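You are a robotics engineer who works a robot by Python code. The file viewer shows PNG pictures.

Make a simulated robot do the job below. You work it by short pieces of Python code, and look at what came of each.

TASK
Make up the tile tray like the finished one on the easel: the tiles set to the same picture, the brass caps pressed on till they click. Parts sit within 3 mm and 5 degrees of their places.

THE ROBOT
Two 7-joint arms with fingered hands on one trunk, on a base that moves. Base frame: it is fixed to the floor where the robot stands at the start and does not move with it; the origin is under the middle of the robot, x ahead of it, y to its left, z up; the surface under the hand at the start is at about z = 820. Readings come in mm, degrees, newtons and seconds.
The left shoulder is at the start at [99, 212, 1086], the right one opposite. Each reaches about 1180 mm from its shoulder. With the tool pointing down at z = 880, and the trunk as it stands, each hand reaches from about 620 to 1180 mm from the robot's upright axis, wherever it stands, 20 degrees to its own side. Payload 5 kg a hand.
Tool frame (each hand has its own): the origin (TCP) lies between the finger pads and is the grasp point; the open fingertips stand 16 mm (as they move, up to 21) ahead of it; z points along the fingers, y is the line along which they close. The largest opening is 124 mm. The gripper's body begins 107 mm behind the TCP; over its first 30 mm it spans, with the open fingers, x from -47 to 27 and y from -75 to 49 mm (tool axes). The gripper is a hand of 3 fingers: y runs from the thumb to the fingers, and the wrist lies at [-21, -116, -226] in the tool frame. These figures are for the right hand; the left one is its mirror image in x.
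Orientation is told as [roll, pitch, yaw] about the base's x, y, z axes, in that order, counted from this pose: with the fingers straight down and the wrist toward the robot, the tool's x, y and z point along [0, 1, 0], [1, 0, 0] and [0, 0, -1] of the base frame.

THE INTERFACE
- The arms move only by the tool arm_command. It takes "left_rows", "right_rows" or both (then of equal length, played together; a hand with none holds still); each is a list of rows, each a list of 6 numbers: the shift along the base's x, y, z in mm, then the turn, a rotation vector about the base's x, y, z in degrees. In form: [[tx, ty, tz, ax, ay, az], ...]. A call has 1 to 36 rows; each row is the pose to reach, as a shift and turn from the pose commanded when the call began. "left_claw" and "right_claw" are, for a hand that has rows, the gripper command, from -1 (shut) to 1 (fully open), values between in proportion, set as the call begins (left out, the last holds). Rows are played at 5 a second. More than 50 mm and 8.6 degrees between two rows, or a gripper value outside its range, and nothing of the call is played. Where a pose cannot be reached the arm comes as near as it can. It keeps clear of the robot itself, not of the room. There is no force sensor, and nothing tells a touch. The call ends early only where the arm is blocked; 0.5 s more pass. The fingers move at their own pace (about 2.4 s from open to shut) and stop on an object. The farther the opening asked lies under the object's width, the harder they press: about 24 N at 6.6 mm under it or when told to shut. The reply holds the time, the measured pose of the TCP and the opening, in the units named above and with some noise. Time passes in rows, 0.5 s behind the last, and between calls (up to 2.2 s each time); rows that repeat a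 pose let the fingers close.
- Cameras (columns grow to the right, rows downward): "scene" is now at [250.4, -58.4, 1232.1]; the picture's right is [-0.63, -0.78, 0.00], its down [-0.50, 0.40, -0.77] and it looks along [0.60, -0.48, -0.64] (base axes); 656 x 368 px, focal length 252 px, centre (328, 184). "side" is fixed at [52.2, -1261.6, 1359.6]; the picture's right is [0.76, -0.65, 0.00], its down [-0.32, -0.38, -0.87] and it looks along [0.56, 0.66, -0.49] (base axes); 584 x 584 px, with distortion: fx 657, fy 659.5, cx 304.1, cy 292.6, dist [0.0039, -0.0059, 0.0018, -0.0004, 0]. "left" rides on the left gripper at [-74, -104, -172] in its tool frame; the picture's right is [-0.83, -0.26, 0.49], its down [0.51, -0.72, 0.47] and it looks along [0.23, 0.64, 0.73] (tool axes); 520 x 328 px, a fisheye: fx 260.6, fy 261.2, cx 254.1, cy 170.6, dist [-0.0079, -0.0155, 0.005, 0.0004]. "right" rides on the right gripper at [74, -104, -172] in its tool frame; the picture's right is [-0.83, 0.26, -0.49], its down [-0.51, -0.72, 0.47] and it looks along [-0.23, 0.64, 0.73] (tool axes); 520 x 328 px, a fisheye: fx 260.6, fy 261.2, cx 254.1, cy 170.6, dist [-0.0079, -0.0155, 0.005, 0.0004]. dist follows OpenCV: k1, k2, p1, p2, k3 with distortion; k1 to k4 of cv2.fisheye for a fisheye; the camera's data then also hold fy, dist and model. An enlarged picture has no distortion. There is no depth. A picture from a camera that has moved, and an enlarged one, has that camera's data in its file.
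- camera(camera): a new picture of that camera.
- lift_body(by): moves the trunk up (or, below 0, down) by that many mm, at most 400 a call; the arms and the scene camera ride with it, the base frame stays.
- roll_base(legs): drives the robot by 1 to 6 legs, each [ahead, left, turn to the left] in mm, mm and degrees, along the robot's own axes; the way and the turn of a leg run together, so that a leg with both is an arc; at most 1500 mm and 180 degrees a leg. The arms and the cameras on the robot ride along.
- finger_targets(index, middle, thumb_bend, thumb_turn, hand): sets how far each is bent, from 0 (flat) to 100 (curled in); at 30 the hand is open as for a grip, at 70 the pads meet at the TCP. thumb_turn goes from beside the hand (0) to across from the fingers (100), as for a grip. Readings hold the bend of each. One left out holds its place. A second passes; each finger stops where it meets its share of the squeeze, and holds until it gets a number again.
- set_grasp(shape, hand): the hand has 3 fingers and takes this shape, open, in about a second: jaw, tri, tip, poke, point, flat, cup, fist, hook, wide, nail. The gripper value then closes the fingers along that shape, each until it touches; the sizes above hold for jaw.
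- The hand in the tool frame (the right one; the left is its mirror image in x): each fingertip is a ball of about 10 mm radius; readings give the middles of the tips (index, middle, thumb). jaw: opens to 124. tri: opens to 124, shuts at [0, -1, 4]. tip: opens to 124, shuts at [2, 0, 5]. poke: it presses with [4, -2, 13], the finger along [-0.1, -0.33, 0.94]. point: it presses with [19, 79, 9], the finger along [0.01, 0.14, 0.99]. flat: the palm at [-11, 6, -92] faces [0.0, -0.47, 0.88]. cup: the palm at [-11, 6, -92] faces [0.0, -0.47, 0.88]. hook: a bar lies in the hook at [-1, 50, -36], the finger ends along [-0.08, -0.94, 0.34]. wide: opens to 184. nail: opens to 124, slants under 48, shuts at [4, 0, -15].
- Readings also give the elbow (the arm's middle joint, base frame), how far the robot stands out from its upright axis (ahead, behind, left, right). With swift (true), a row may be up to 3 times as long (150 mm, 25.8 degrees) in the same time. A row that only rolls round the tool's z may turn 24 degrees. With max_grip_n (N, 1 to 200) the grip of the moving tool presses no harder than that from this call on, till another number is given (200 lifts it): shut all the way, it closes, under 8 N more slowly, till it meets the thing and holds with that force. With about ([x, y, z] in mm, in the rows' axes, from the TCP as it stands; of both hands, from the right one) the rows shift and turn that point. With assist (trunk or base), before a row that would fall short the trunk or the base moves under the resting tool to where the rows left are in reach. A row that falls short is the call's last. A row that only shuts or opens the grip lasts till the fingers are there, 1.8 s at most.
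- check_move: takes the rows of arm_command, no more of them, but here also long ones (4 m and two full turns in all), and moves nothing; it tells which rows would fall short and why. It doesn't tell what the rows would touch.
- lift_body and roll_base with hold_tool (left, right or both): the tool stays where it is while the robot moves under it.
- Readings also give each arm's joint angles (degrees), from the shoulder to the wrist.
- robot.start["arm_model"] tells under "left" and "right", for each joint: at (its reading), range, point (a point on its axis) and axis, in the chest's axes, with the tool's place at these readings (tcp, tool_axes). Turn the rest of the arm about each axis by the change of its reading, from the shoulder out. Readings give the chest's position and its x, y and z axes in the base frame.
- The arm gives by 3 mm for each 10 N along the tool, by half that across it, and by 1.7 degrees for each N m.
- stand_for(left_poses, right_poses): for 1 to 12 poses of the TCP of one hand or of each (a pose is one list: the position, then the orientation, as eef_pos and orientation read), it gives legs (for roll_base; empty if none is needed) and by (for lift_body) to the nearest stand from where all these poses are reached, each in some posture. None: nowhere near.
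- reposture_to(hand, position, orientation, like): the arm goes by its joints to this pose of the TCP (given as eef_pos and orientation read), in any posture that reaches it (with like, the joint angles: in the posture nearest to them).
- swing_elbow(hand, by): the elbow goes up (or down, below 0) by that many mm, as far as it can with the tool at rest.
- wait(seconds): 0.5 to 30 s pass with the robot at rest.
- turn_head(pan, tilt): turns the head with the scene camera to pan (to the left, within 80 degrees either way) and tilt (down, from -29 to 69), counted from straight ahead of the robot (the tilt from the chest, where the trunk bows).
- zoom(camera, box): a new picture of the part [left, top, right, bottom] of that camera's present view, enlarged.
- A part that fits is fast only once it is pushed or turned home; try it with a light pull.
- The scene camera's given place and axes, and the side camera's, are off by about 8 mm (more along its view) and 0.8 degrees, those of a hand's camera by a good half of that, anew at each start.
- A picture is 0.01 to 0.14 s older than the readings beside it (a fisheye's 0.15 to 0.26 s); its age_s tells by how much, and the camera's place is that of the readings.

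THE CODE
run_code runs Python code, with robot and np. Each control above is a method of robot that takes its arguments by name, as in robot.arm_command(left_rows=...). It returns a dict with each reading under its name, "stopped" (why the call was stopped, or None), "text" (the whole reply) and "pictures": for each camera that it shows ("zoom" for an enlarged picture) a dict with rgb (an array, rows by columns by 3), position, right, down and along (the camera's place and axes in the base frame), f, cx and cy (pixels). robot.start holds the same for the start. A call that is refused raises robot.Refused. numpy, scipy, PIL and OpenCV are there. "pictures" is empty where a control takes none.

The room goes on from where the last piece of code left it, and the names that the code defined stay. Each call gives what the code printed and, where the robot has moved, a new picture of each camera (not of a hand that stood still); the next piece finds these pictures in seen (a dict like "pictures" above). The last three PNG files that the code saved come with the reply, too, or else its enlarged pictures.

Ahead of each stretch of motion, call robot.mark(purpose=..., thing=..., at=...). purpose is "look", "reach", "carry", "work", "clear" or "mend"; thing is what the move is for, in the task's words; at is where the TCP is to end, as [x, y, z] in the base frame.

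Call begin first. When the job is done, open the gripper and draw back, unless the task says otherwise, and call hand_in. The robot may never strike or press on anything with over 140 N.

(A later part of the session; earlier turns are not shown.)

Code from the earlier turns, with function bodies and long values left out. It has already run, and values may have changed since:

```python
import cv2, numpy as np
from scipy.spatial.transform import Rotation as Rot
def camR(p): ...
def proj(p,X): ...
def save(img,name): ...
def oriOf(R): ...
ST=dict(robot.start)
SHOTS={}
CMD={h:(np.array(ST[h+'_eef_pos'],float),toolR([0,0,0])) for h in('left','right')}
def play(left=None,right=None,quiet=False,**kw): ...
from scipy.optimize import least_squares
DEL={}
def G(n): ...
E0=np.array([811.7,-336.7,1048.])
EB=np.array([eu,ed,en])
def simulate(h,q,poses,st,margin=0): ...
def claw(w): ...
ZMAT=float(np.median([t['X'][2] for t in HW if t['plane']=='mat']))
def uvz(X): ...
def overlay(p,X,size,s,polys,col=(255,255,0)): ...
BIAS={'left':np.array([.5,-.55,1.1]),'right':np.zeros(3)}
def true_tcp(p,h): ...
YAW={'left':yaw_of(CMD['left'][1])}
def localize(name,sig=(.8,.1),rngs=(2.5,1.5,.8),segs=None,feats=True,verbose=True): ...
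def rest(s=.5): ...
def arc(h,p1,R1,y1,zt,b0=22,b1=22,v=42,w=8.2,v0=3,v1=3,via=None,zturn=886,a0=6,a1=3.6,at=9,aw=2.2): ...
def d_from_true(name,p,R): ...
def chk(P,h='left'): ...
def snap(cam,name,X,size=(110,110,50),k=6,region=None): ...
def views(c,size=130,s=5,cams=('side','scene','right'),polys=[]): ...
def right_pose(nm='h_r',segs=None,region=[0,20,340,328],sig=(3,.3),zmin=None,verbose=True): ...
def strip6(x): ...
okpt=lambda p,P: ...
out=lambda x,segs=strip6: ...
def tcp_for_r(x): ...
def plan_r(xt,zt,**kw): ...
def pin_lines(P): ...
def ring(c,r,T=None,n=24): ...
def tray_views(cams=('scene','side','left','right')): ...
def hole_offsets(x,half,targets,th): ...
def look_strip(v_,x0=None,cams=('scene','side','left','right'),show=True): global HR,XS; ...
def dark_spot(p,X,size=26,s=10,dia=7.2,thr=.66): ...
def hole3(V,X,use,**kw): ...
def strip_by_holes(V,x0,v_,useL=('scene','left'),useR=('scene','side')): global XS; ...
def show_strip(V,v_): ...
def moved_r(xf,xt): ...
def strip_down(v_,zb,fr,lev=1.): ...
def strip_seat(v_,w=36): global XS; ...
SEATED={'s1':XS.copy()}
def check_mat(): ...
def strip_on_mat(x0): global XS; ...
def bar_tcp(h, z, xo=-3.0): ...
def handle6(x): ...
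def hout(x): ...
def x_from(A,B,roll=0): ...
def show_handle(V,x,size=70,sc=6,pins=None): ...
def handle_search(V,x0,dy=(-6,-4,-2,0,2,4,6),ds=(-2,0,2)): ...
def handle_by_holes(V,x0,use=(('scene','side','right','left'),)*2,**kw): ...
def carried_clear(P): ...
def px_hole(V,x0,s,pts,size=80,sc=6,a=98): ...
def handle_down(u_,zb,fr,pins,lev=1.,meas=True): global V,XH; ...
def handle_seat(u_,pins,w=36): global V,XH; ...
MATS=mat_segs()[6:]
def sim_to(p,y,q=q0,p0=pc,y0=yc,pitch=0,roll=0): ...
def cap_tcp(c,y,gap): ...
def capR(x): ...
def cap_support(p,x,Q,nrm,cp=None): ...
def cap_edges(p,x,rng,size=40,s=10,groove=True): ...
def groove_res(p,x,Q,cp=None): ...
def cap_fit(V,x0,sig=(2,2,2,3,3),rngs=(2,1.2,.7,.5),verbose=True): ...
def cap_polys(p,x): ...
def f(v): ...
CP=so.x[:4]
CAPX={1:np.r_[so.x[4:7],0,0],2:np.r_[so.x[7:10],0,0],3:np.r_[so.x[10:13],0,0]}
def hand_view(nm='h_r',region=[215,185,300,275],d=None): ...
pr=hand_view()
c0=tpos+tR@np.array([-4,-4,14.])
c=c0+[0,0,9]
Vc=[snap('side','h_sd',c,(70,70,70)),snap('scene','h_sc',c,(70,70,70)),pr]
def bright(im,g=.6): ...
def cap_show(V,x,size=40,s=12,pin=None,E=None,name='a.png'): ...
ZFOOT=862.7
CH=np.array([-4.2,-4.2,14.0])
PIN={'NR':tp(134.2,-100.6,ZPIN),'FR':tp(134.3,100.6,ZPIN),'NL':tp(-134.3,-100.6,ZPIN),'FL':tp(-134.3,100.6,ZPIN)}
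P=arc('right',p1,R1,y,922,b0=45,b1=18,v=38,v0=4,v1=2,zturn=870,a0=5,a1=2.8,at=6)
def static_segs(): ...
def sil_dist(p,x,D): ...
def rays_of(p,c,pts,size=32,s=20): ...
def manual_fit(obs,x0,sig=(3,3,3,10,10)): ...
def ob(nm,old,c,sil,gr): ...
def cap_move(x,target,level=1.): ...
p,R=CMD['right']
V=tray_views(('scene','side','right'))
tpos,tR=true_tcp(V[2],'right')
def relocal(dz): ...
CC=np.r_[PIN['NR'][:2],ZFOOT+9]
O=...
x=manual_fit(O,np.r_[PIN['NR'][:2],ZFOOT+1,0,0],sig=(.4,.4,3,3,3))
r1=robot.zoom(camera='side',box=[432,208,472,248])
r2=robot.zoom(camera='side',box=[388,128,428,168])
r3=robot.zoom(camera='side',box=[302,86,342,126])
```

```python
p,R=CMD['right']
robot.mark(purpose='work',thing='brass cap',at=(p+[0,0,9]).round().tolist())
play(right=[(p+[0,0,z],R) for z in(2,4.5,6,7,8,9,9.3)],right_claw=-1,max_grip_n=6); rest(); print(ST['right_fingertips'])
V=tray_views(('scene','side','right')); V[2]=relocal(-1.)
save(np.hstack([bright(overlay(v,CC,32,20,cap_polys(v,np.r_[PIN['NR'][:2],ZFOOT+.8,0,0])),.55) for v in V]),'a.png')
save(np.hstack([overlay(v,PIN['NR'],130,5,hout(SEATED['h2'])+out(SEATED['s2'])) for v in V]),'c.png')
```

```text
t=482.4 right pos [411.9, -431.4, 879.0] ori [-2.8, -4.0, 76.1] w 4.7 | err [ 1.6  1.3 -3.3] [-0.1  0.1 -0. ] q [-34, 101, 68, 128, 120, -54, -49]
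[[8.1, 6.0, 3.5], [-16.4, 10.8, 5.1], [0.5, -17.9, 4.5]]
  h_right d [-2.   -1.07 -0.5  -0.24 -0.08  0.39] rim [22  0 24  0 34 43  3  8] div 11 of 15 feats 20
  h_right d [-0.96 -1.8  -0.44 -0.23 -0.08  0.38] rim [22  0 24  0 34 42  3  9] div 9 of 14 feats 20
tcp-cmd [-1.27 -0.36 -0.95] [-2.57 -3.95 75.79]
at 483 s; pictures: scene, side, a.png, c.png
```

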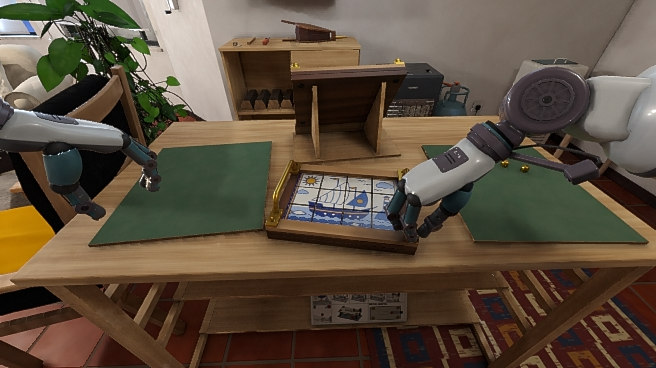

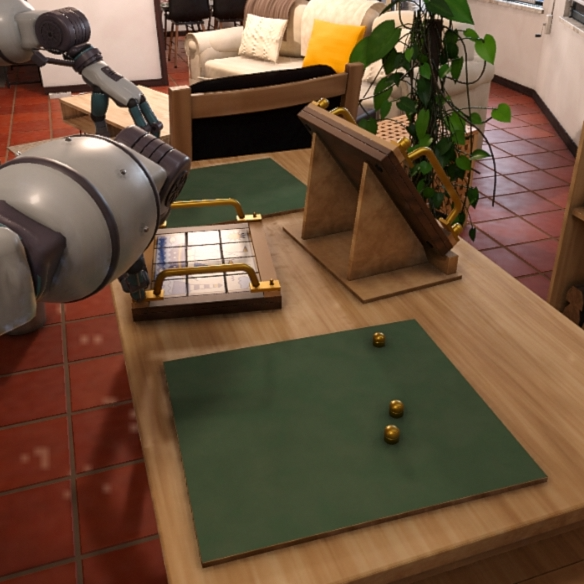

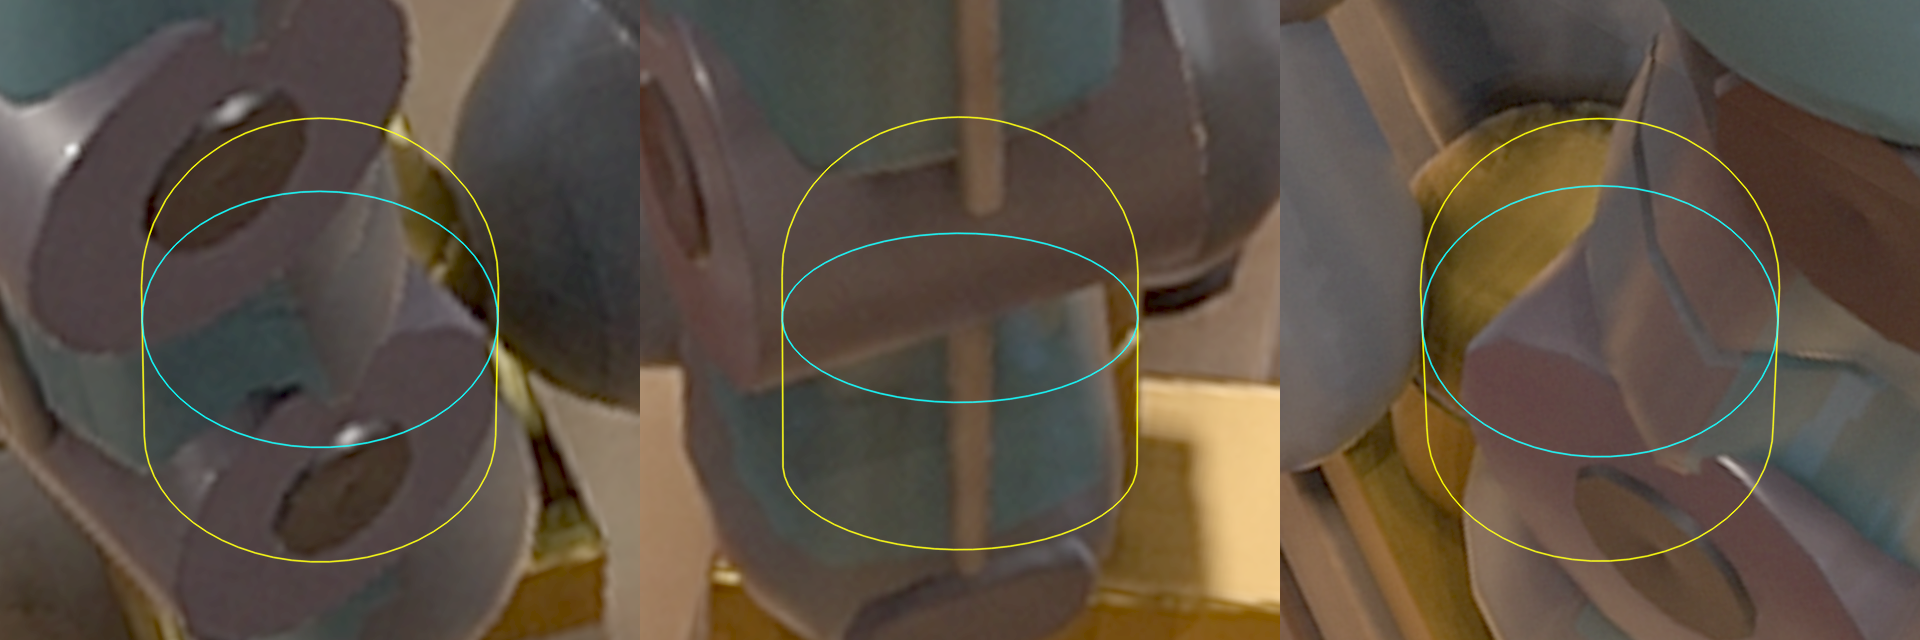

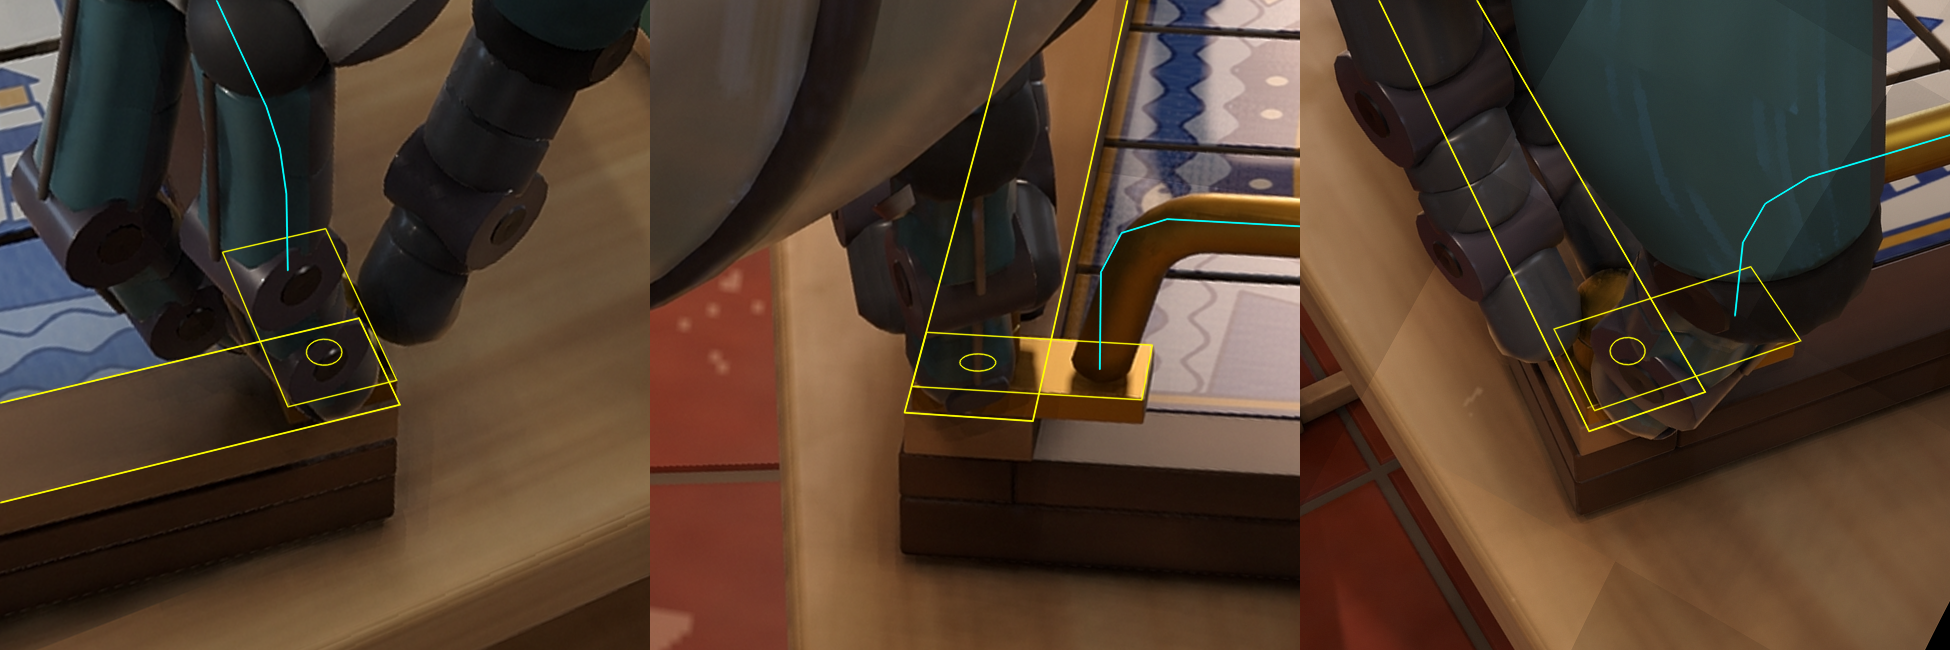

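```python
p,R=CMD['right']
robot.mark(purpose='work',thing='brass cap',at=(p+[0,0,2.5]).round().tolist())
play(right=[(p+[0,0,z],R) for z in(1,2,2.5)]); print(ST['right_fingertips'])
V=tray_views(('scene','side','right')); V[2]=relocal(-1.5)
save(np.hstack([bright(overlay(v,CC,32,20,cap_polys(v,np.r_[PIN['NR'][:2],ZFOOT+.8,0,0])),.55) for v in V]),'a.png')
```

```text
t=483.9 right pos [411.0, -431.4, 885.8] ori [-2.9, -4.1, 76.0] w 4.1 | err [0.7 1.3 1. ] [ 0.  -0.1 -0.2] q [-33, 101, 68, 128, 120, -54, -49]
[[7.4, 4.1, 3.3], [-16.1, 9.4, 3.4], [1.2, -16.7, 4.2]]
  h_right d [-0.74 -0.01 -0.77 -0.01  0.12  0.21] rim [21  0 24  0 36 45  1  3] div 10 of 15 feats 21
  h_right d [ 0.81  0.36 -0.44  0.14  0.15  0.15] rim [21  0 24  0 36 46  6  3] div 7 of 17 feats 20
tcp-cmd [ 1.45 -0.75 -0.49] [-2.8  -4.3  76.05]
at 484 s; pictures: scene, right, side, a.png
```

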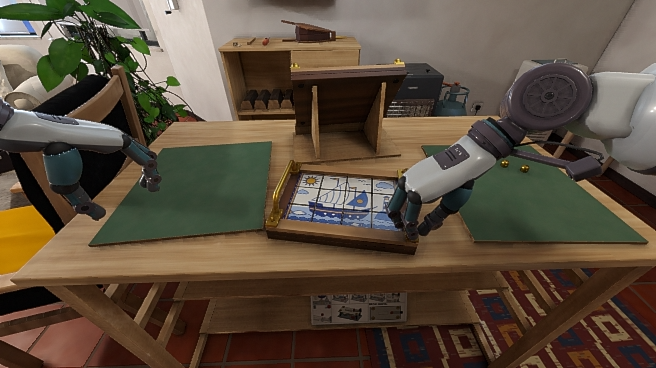

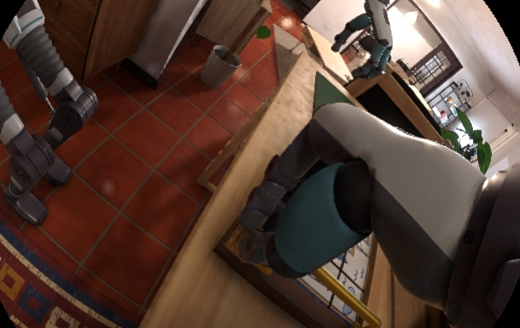

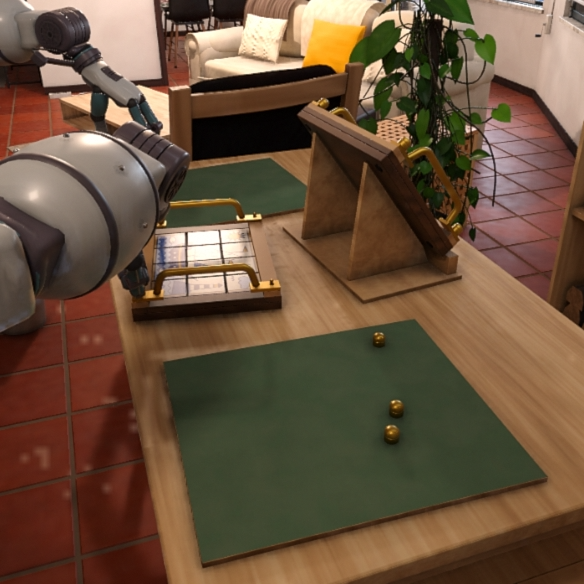

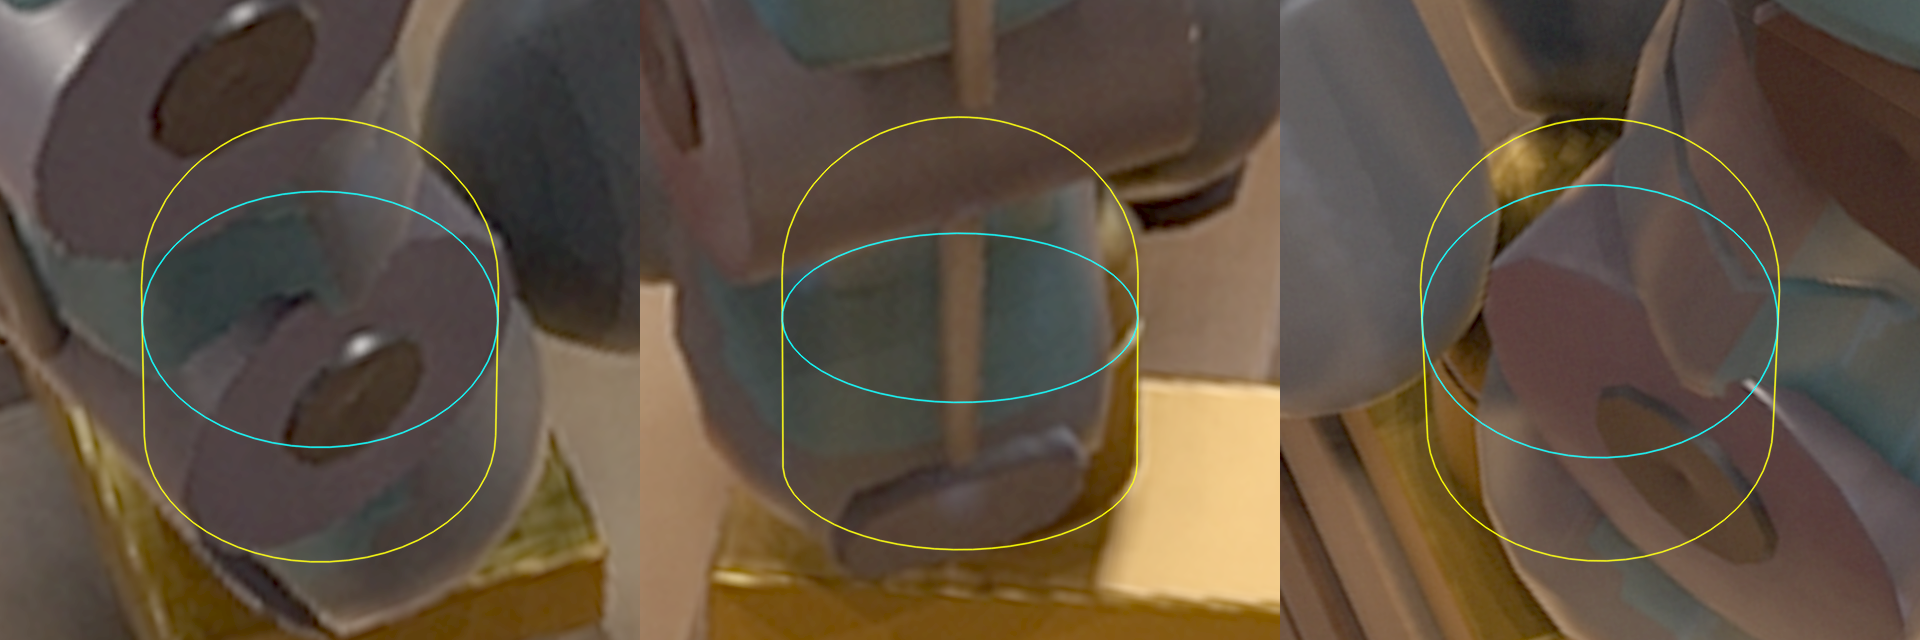

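```python
p,R=CMD['right']
robot.mark(purpose='clear',thing='brass cap',at=(p+[0,0,20]).round().tolist())
play(right=[(p+[0,0,z],R) for z in(.5,2,5,10,15,19,20)],right_claw=claw(32),max_grip_n=200); print(ST['right_fingertips'])
V=tray_views(('scene','side','right'))
x,E,_=cap_fit(V,np.r_[PIN['NR'][:2],ZFOOT+.8,0,0],sig=(1,1,2,4,4),rngs=(1.5,1,.7,.5)); print('from pin',(uvz(x[:3])-uvz(PIN['NR']))[:2],'over foot',x[2]-ZFOOT)
cap_show(V,x,size=40,s=14,pin=PIN['NR'],E=E)
```

```text
t=486.8 right pos [411.2, -431.9, 904.0] ori [-2.8, -4.1, 76.1] w 30.8 | err [ 0.9  0.8 -0.8] [ 0.  0. -0.] q [-32, 101, 69, 128, 121, -56, -48]
[[8.4, 24.6, 4.3], [-15.4, 24.3, 4.7], [0.4, -27.1, 4.1]]
  h_right d [-1.87  1.79  1.14 -0.03  0.07  0.17] rim [23  0 24  0 45 45 15 11] div 6 of 12 feats 23
cap [ 417.12 -434.77  863.52    0.68   -0.22] [('scene', 48, 21), ('side', 46, 48), ('right', 43, 19)] sd [0.08 0.11 0.06 0.54 0.43]
from pin [-0.48 -0.07] over foot 0.8168143129275904
at 487 s; pictures: scene, right, side, a.png
```

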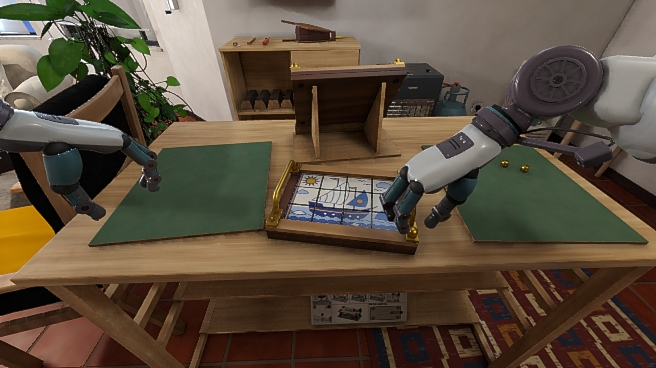

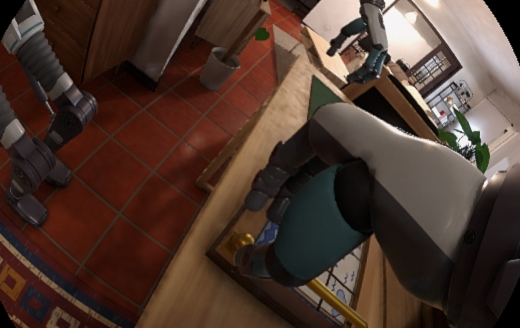

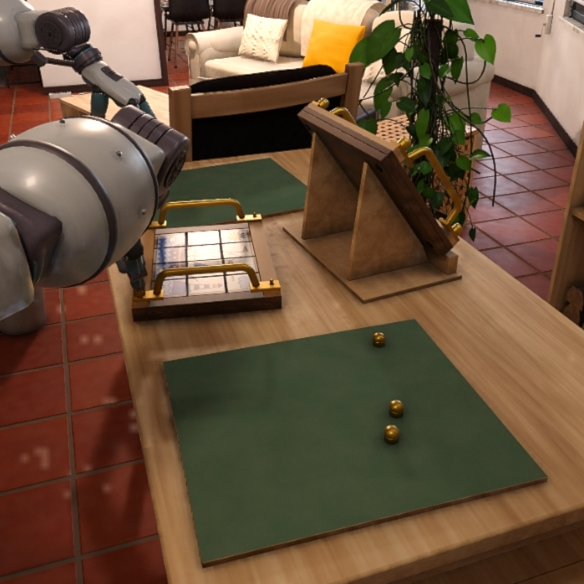

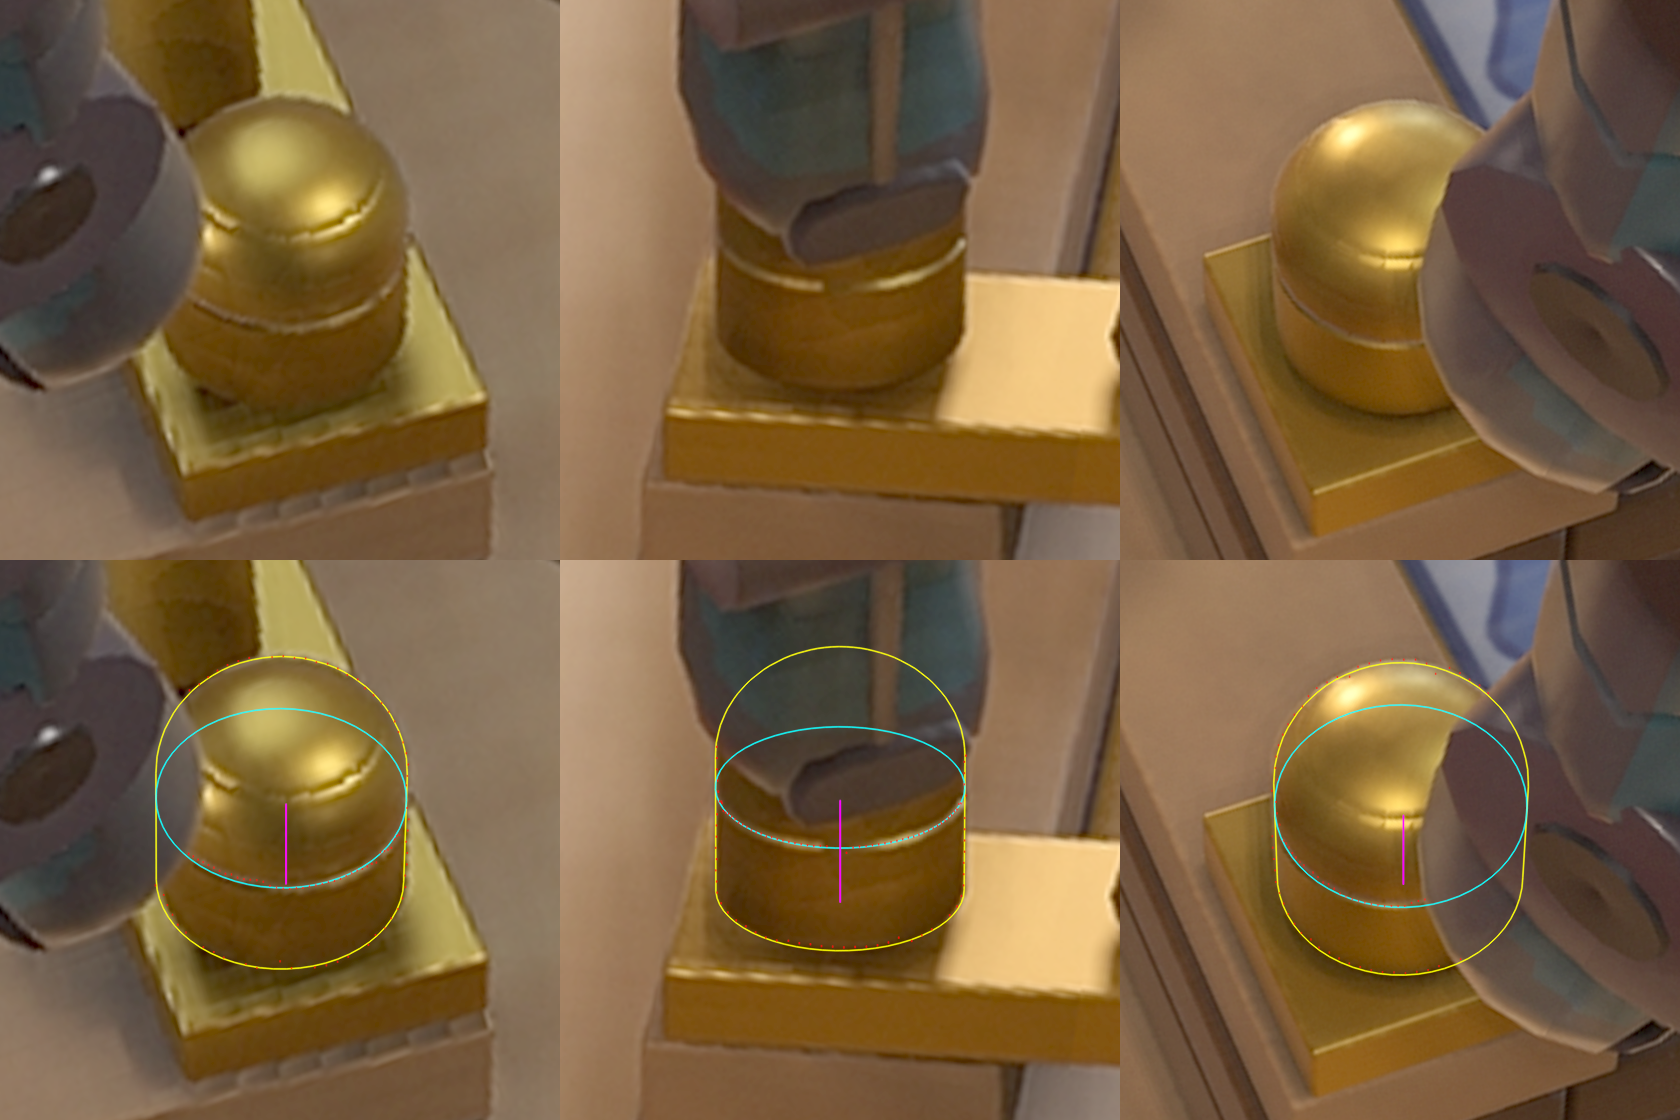

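```python
SEATED['NR']=x.copy(); print(E0,EB)
ce=[E0+EB.T@np.array([a,b,50.]) for a in(10,280) for b in(14,215)]
print([proj(G('h_side'),q[None])[0].round(0)/SHOTS['h_side']['k'] for q in ce],SHOTS['h_side']['k'])
v=snap('side','e1',None,region=[420,195,485,260]); v2=snap('side','e2',None,region=[378,118,443,183])
print(v['rgb'].shape if 'rgb' in v else v.keys())
def ray_px(p,uv):
    from scipy.optimize import fsolve
    C=camR(p); f=lambda a:proj(p,(p['position']+1000*(C.T@np.array([a[0],a[1],1.])))[None])[0]-np.array(uv)*6
    a=fsolve(f,[0.1,0.1]); d=C.T@np.array([a[0],a[1],1.]); return d/np.linalg.norm(d)
ims=[]; EC=[]
for vv,uv in((v,(454,229)),(v2,(404,144))):
    d=ray_px(vv,uv); k=int(np.argmin([np.linalg.norm(np.cross(q-vv['position'],d)) for q in ce])); X=vv['position']+d*((ce[k]-vv['position'])@d); EC.append(X); print(k,X,np.linalg.norm(X-vv['position']))
    ims.append(bright(overlay(vv,X,64,15,[]),.75))
save(np.hstack(ims),'a.png')
```

```text
[ 811.7 -336.7 1048. ] [[-0.25 -0.97  0.  ]
 [ 0.57 -0.15 -0.81]
 [ 0.78 -0.2   0.59]]
[array([324.33, 103.33]), array([375.83, 179.  ]), array([406.83, 143.17]), array([458.83, 228.83])] 6
(3504, 3504, 3)
3 [ 898.51 -643.37  902.58] 1141.8314471475278
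2 [ 786.08 -617.26 1064.73] 1018.4652574860802
at 487 s; pictures: a.png
```

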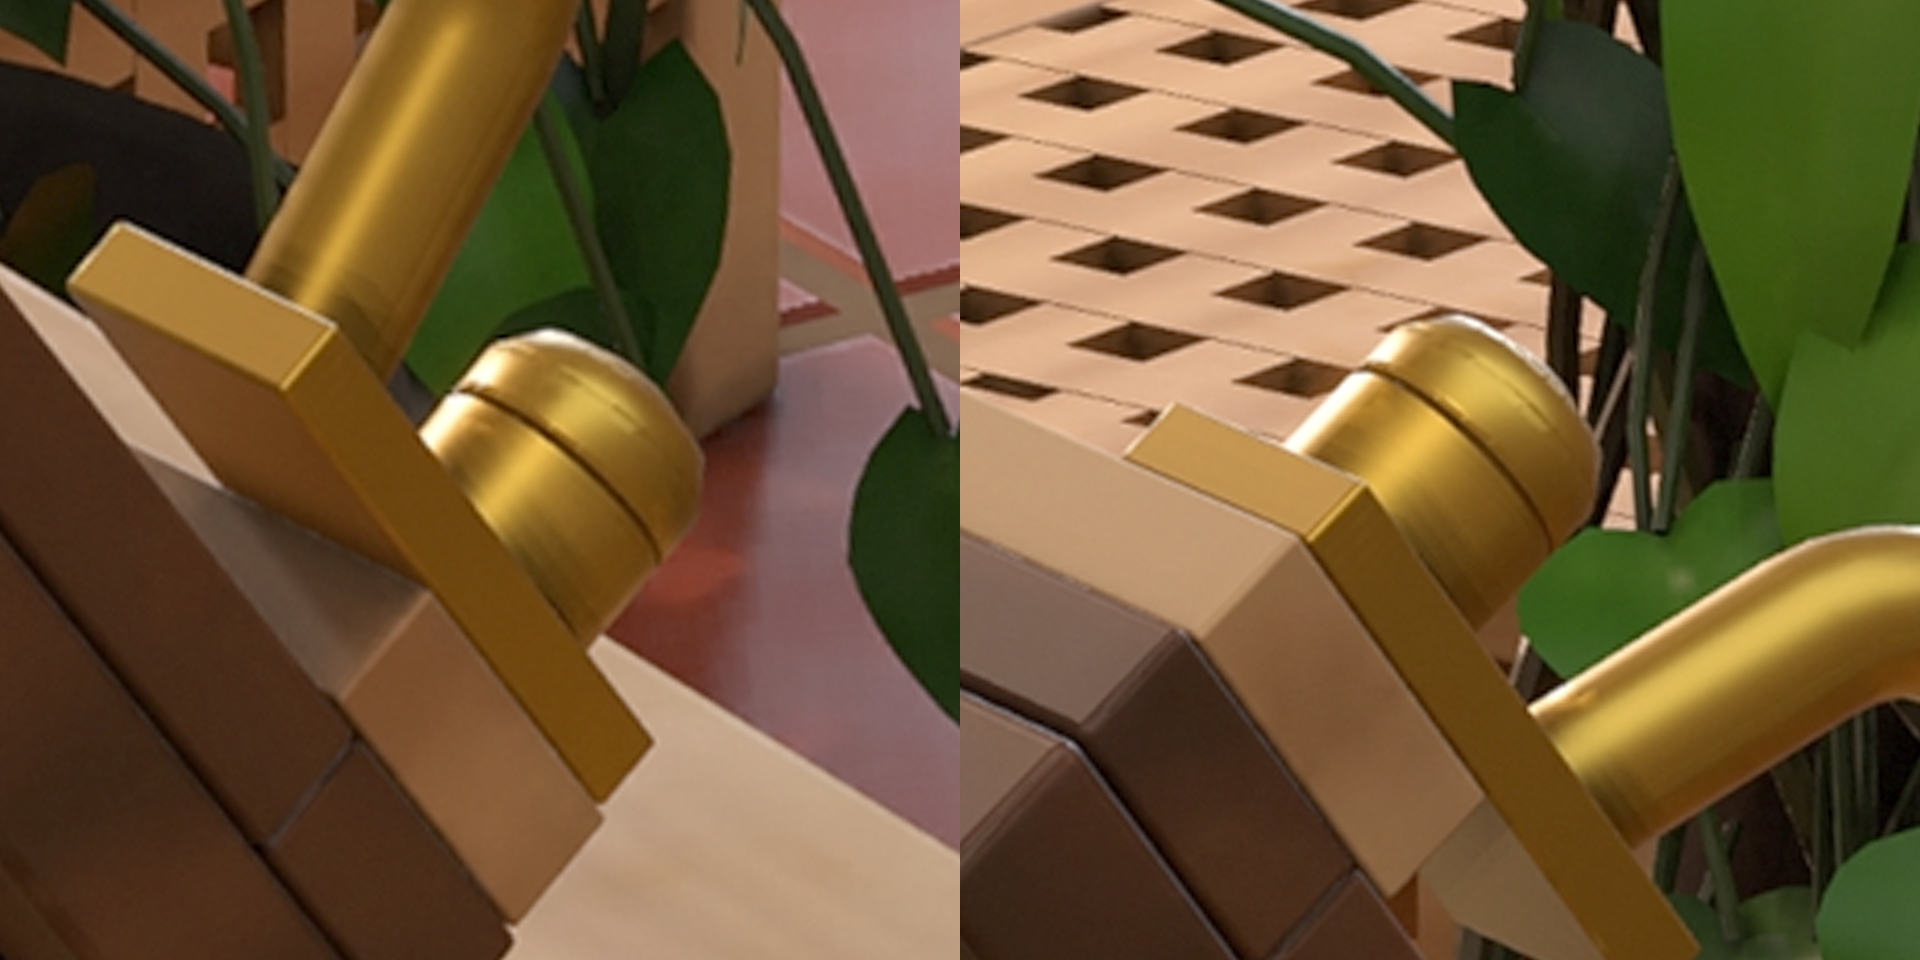

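```python
L1=np.array([[66.5,11.43,0],[66.5,-11.43,0],[112.5,-11.43,0],[66.5,11.43,-6.2],[66.5,-11.43,-6.2],[112.5,-11.43,-6.2]]); D1=rays_of(v,EC[0],[(120,220),(336,322),(655,742),(65,284),(283,392),(602,805)],64,15)
L2=np.array([[-112.5,11.43,0],[-112.5,-11.43,0],[-112.5,11.43,-6.2],[-112.5,-11.43,-6.2],[-66.5,-11.43,0]]); D2=rays_of(v2,EC[1],[(211,401),(409,482),(163,459),(348,544),(741,950)],64,15)
Re0=np.c_[EB[1],-EB[0],EB[2]]; Re0=Rot.from_matrix(Re0).as_matrix(); LL=np.vstack([L1,L2]); DD=np.vstack([D1,D2])
def f(a): Rr=Rot.from_rotvec(a[3:]).as_matrix()@Re0; return np.cross(LL@Rr.T+a[:3]-v['position'],DD).ravel()
so=least_squares(f,np.r_[(EC[0]+EC[1])/2,0,0,0]); Re=Rot.from_rotvec(so.x[3:]).as_matrix()@Re0; print(np.abs(so.fun).max().round(2),np.degrees(so.x[3:]).round(1))
for s_,vv,X,pts in((1,v,EC[0],[(465,392),(520,418),(575,456),(625,504),(660,555)]),(-1,v2,EC[1],[(410,372),(470,405),(520,447),(560,493),(590,540)])):
    o=Re.T@(vv['position']-so.x[:3])-[s_*100.6,0,0]; hs_=[]
    for d in rays_of(vv,X,pts,64,15)@Re:
        a=d[:2]@d[:2]; b=o[:2]@d[:2]; cc=o[:2]@o[:2]-8.89**2; disc=b*b-a*cc
        hs_.append(round(float(o[2]+d[2]*(-b-np.sqrt(max(disc,0)))/a),2))
    print('groove over the foot',hs_)
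print('my cap',SEATED['NR'][2]+CP[3]-ZFOOT)
```

```text
0.51 [-0.   0.1 -0.4]
groove over the foot [8.76, 8.79, 8.97, 9.01, 9.42]
groove over the foot [8.98, 8.87, 8.94, 8.91, 9.12]
my cap 9.175079804617894
at 487 s; pictures: none, as the robot has not moved
```

```python
def cap_reach(i,y,zt=930,via=None,b0=14):
    global pr,tpos,tR,P
    c=np.r_[CAPX[i][:2],ZMAT]; p1,R1=cap_tcp(c,y,3.2); p1=p1-BIAS['right']
    P=arc('right',p1,R1,y,zt,b0=b0,b1=55,v=46,v0=4,v1=2.5,zturn=915,a0=6,via=via); s=simulate('right',np.array(ST['right_joint angles']),P,ST); print(len(P),s)
    if not(chk(P,'right') and s[2]>15): return
    robot.mark(purpose='reach',thing='brass cap',at=p1.round().tolist())
    play(right=P,right_claw=claw(33)); YAW['right']=y; print(ST['right_fingertips']); cap_look(i)
def cap_look(i):
    global pr,tpos,tR,CT
    pr,tpos,tR=right_pose(segs=MATS,region=[100,0,420,328],sig=(1.5,.12))
    x,E,_=cap_fit([pr],CAPX[i],sig=(1,1,.5,.01,.01),rngs=(3,2,1.2,.7,.5)); print('seen - known',(x-CAPX[i])[:3].round(2)); CT=tR.T@(x[:3]-tpos); print('cap in tool',CT)
    c=CAPX[i][:3]+[0,0,12]; save(bright(np.hstack(views(c,80,8,cams=('side','scene'))+[overlay(pr,c,80,8,cap_polys(pr,x))])),'a.png')
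YAW['right']=76.; BIAS['right']=np.array([1.2,.3,-1.])
cap_reach(1,80.)
```

```text
21 (array([ -44.6 ,  115.99,   68.65,   53.87,  138.96,  -91.45, -104.17]), 0.2, 207, 197, 9)
every row is in reach
t=491.3 right pos [539.6, -848.8, 845.7] ori [-0.1, -2.2, 80.0] w 31.9 | err [ 1.9  1.1 -1. ] [ 0.2 -0.1 -0. ] q [-44, 116, 68, 54, 140, -91, -104]
[[8.2, 26.3, 5.0], [-15.9, 25.6, 5.0], [0.4, -27.1, 4.1]]
  h_r d [ 1.06  0.91 -1.33  0.15  0.07 -0.12] rim [25  0 47 83] div 0 of 0 feats 0
true tcp [ 539.88 -850.5   847.1 ] -cmd [ 2.15 -0.58  0.4 ] [-0.1  -2.13 80.13]
cap [ 543.07 -848.64  828.6    -0.     -0.  ] [('right', 62, 30)] sd [0.22 0.21 0.41 0.01 0.01]
seen - known [0.12 0.06 0.01]
cap in tool [-2.79  1.69 18.58]
at 491 s; pictures: scene, right, side, a.png
```

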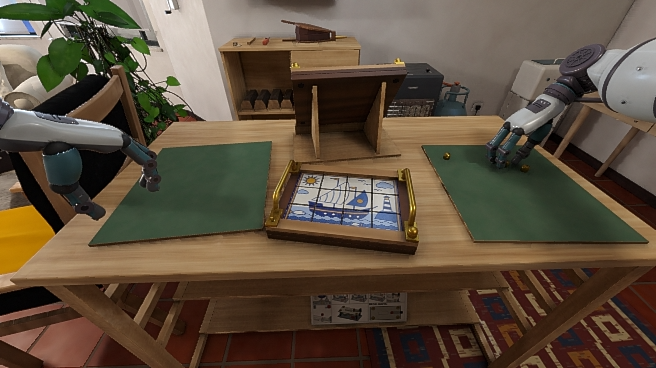

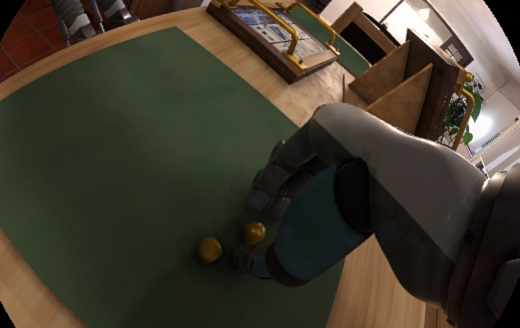

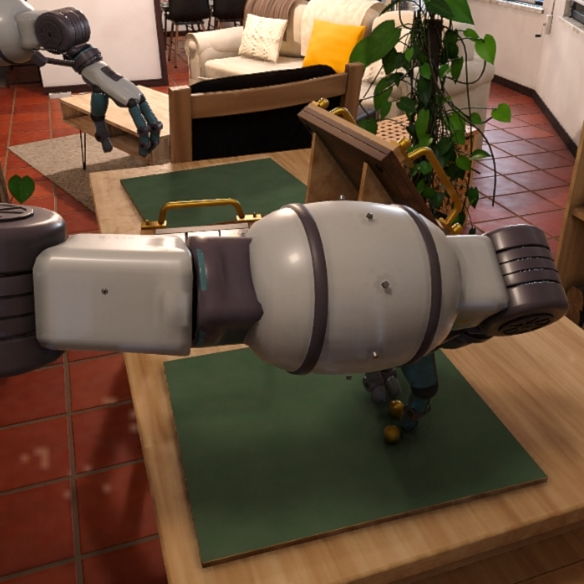

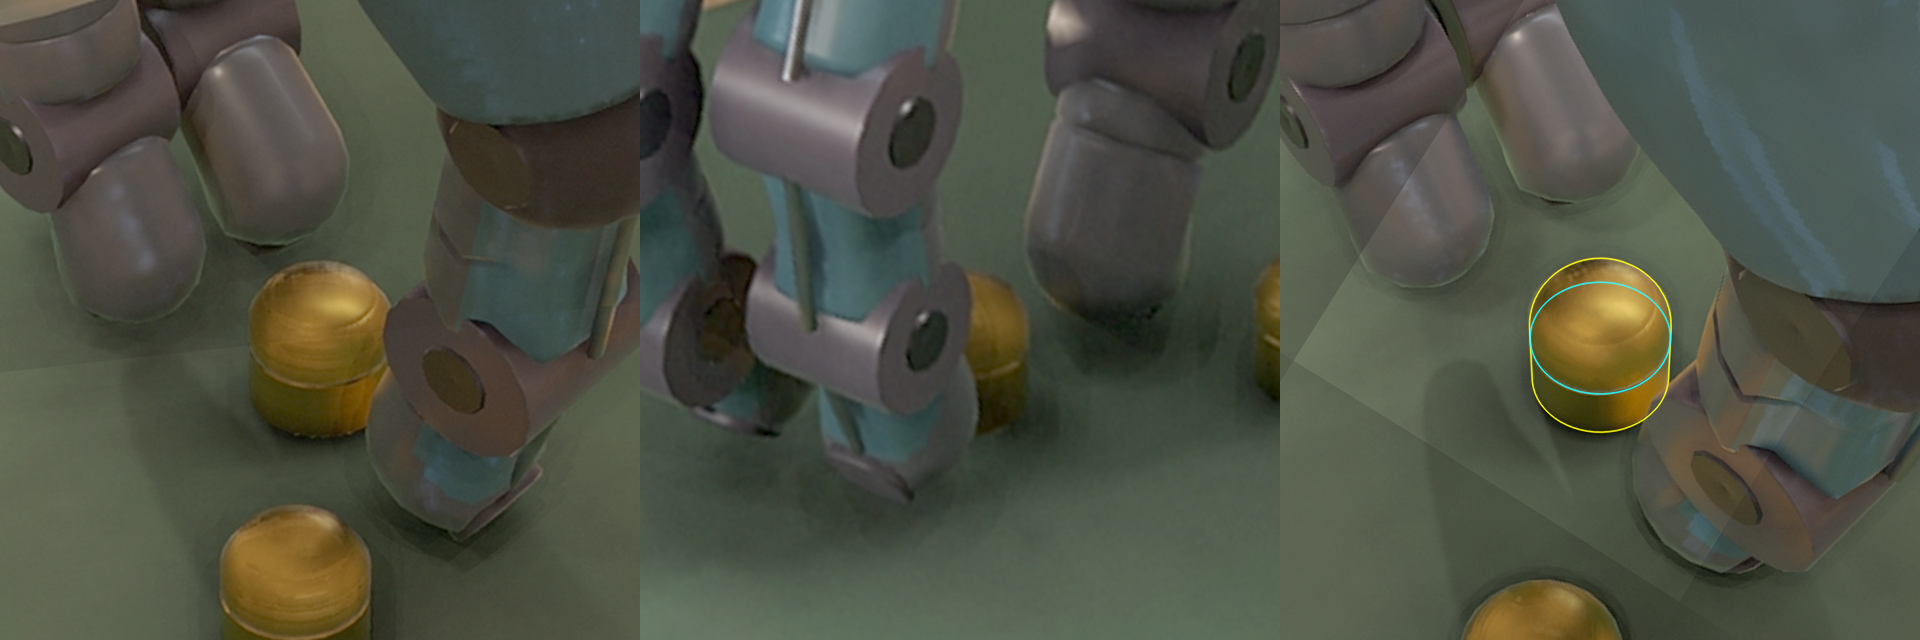

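```python
def cap_pick(i,tgt=(-4.3,1.0,13.9)):
    global Vc,c,c0,tpos,tR,pr
    p,R=CMD['right']; dp=R@(CT-np.array(tgt)); print('shift',dp.round(2))
    play(right=[(p+dp*f,R) for f in(.5,.85,1)],quiet=True)
    play(right=[CMD['right']],right_claw=-1,max_grip_n=10); print(ST['right_fingertips'])
    p,R=CMD['right']; robot.mark(purpose='carry',thing='brass cap',at=(p+[0,0,14]).round().tolist())
    play(right=[(p+[0,0,z],R) for z in (.7,1.6,3,5.5,9,12.5,14)]); print(ST['right_fingertips'])
    pr,tpos,tR=right_pose(segs=MATS,region=[100,0,420,328],sig=(1.5,.12)); c0=tpos+tR@CH; c=c0+[0,0,9]
    Vc=[snap('side','h_sd',c,(70,70,70)),snap('scene','h_sc',c,(70,70,70)),pr]
    x,E,_=cap_fit(Vc,np.r_[c0,0,0],sig=(2,2,2,5,5),rngs=(2,1.5,1,.7,.5)); print('cap in tool',tR.T@(x[:3]-tpos),np.degrees(tR.T@capR(x)[:,2])); cap_show(Vc,x,s=14,E=E); return x
CH=np.array([-4.8,-2.,15.3]); BIAS['right']=np.array([2.,-.4,0.])
x=cap_pick(1)
```

```text
shift [-1.34  1.1  -4.66]
t=494.4 right pos [538.4, -850.1, 846.2] ori [-0.3, -1.4, 80.0] w 2.1 | err [ 2.  -1.3  4.2] [-0.6 -0.2 -0. ] q [-44, 116, 68, 54, 139, -91, -104]
[[9.4, 6.3, 3.7], [-15.2, 7.6, 5.0], [-1.2, -22.3, 4.7]]
t=496.3 right pos [539.3, -847.2, 856.4] ori [-0.1, -2.3, 80.1] w 1.9 | err [2.9 1.6 0.4] [ 0.3 -0.2  0.1] q [-44, 116, 70, 54, 138, -92, -103]
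[[9.5, 8.7, 4.8], [-16.4, 7.7, 5.5], [0.1, -20.0, 4.4]]
  h_r d [-0.64  1.74  1.79  0.12  0.05 -0.09] rim [24  0 47  0] div 0 of 0 feats 0
true tcp [ 539.24 -849.06  853.9 ] -cmd [ 2.85 -0.25 -2.15] [-0.07 -2.11 80.1 ]
cap [ 541.93 -852.33  838.55    0.21    3.34] [('side', 14, 18), ('scene', 5, 0), ('right', 12, 9)] sd [0.17 0.25 0.16 1.55 0.96]
cap in tool [-3.19 -3.32 15.24] [ -3.4    2.47 -57.14]
at 496 s; pictures: scene, right, side, a.png
```

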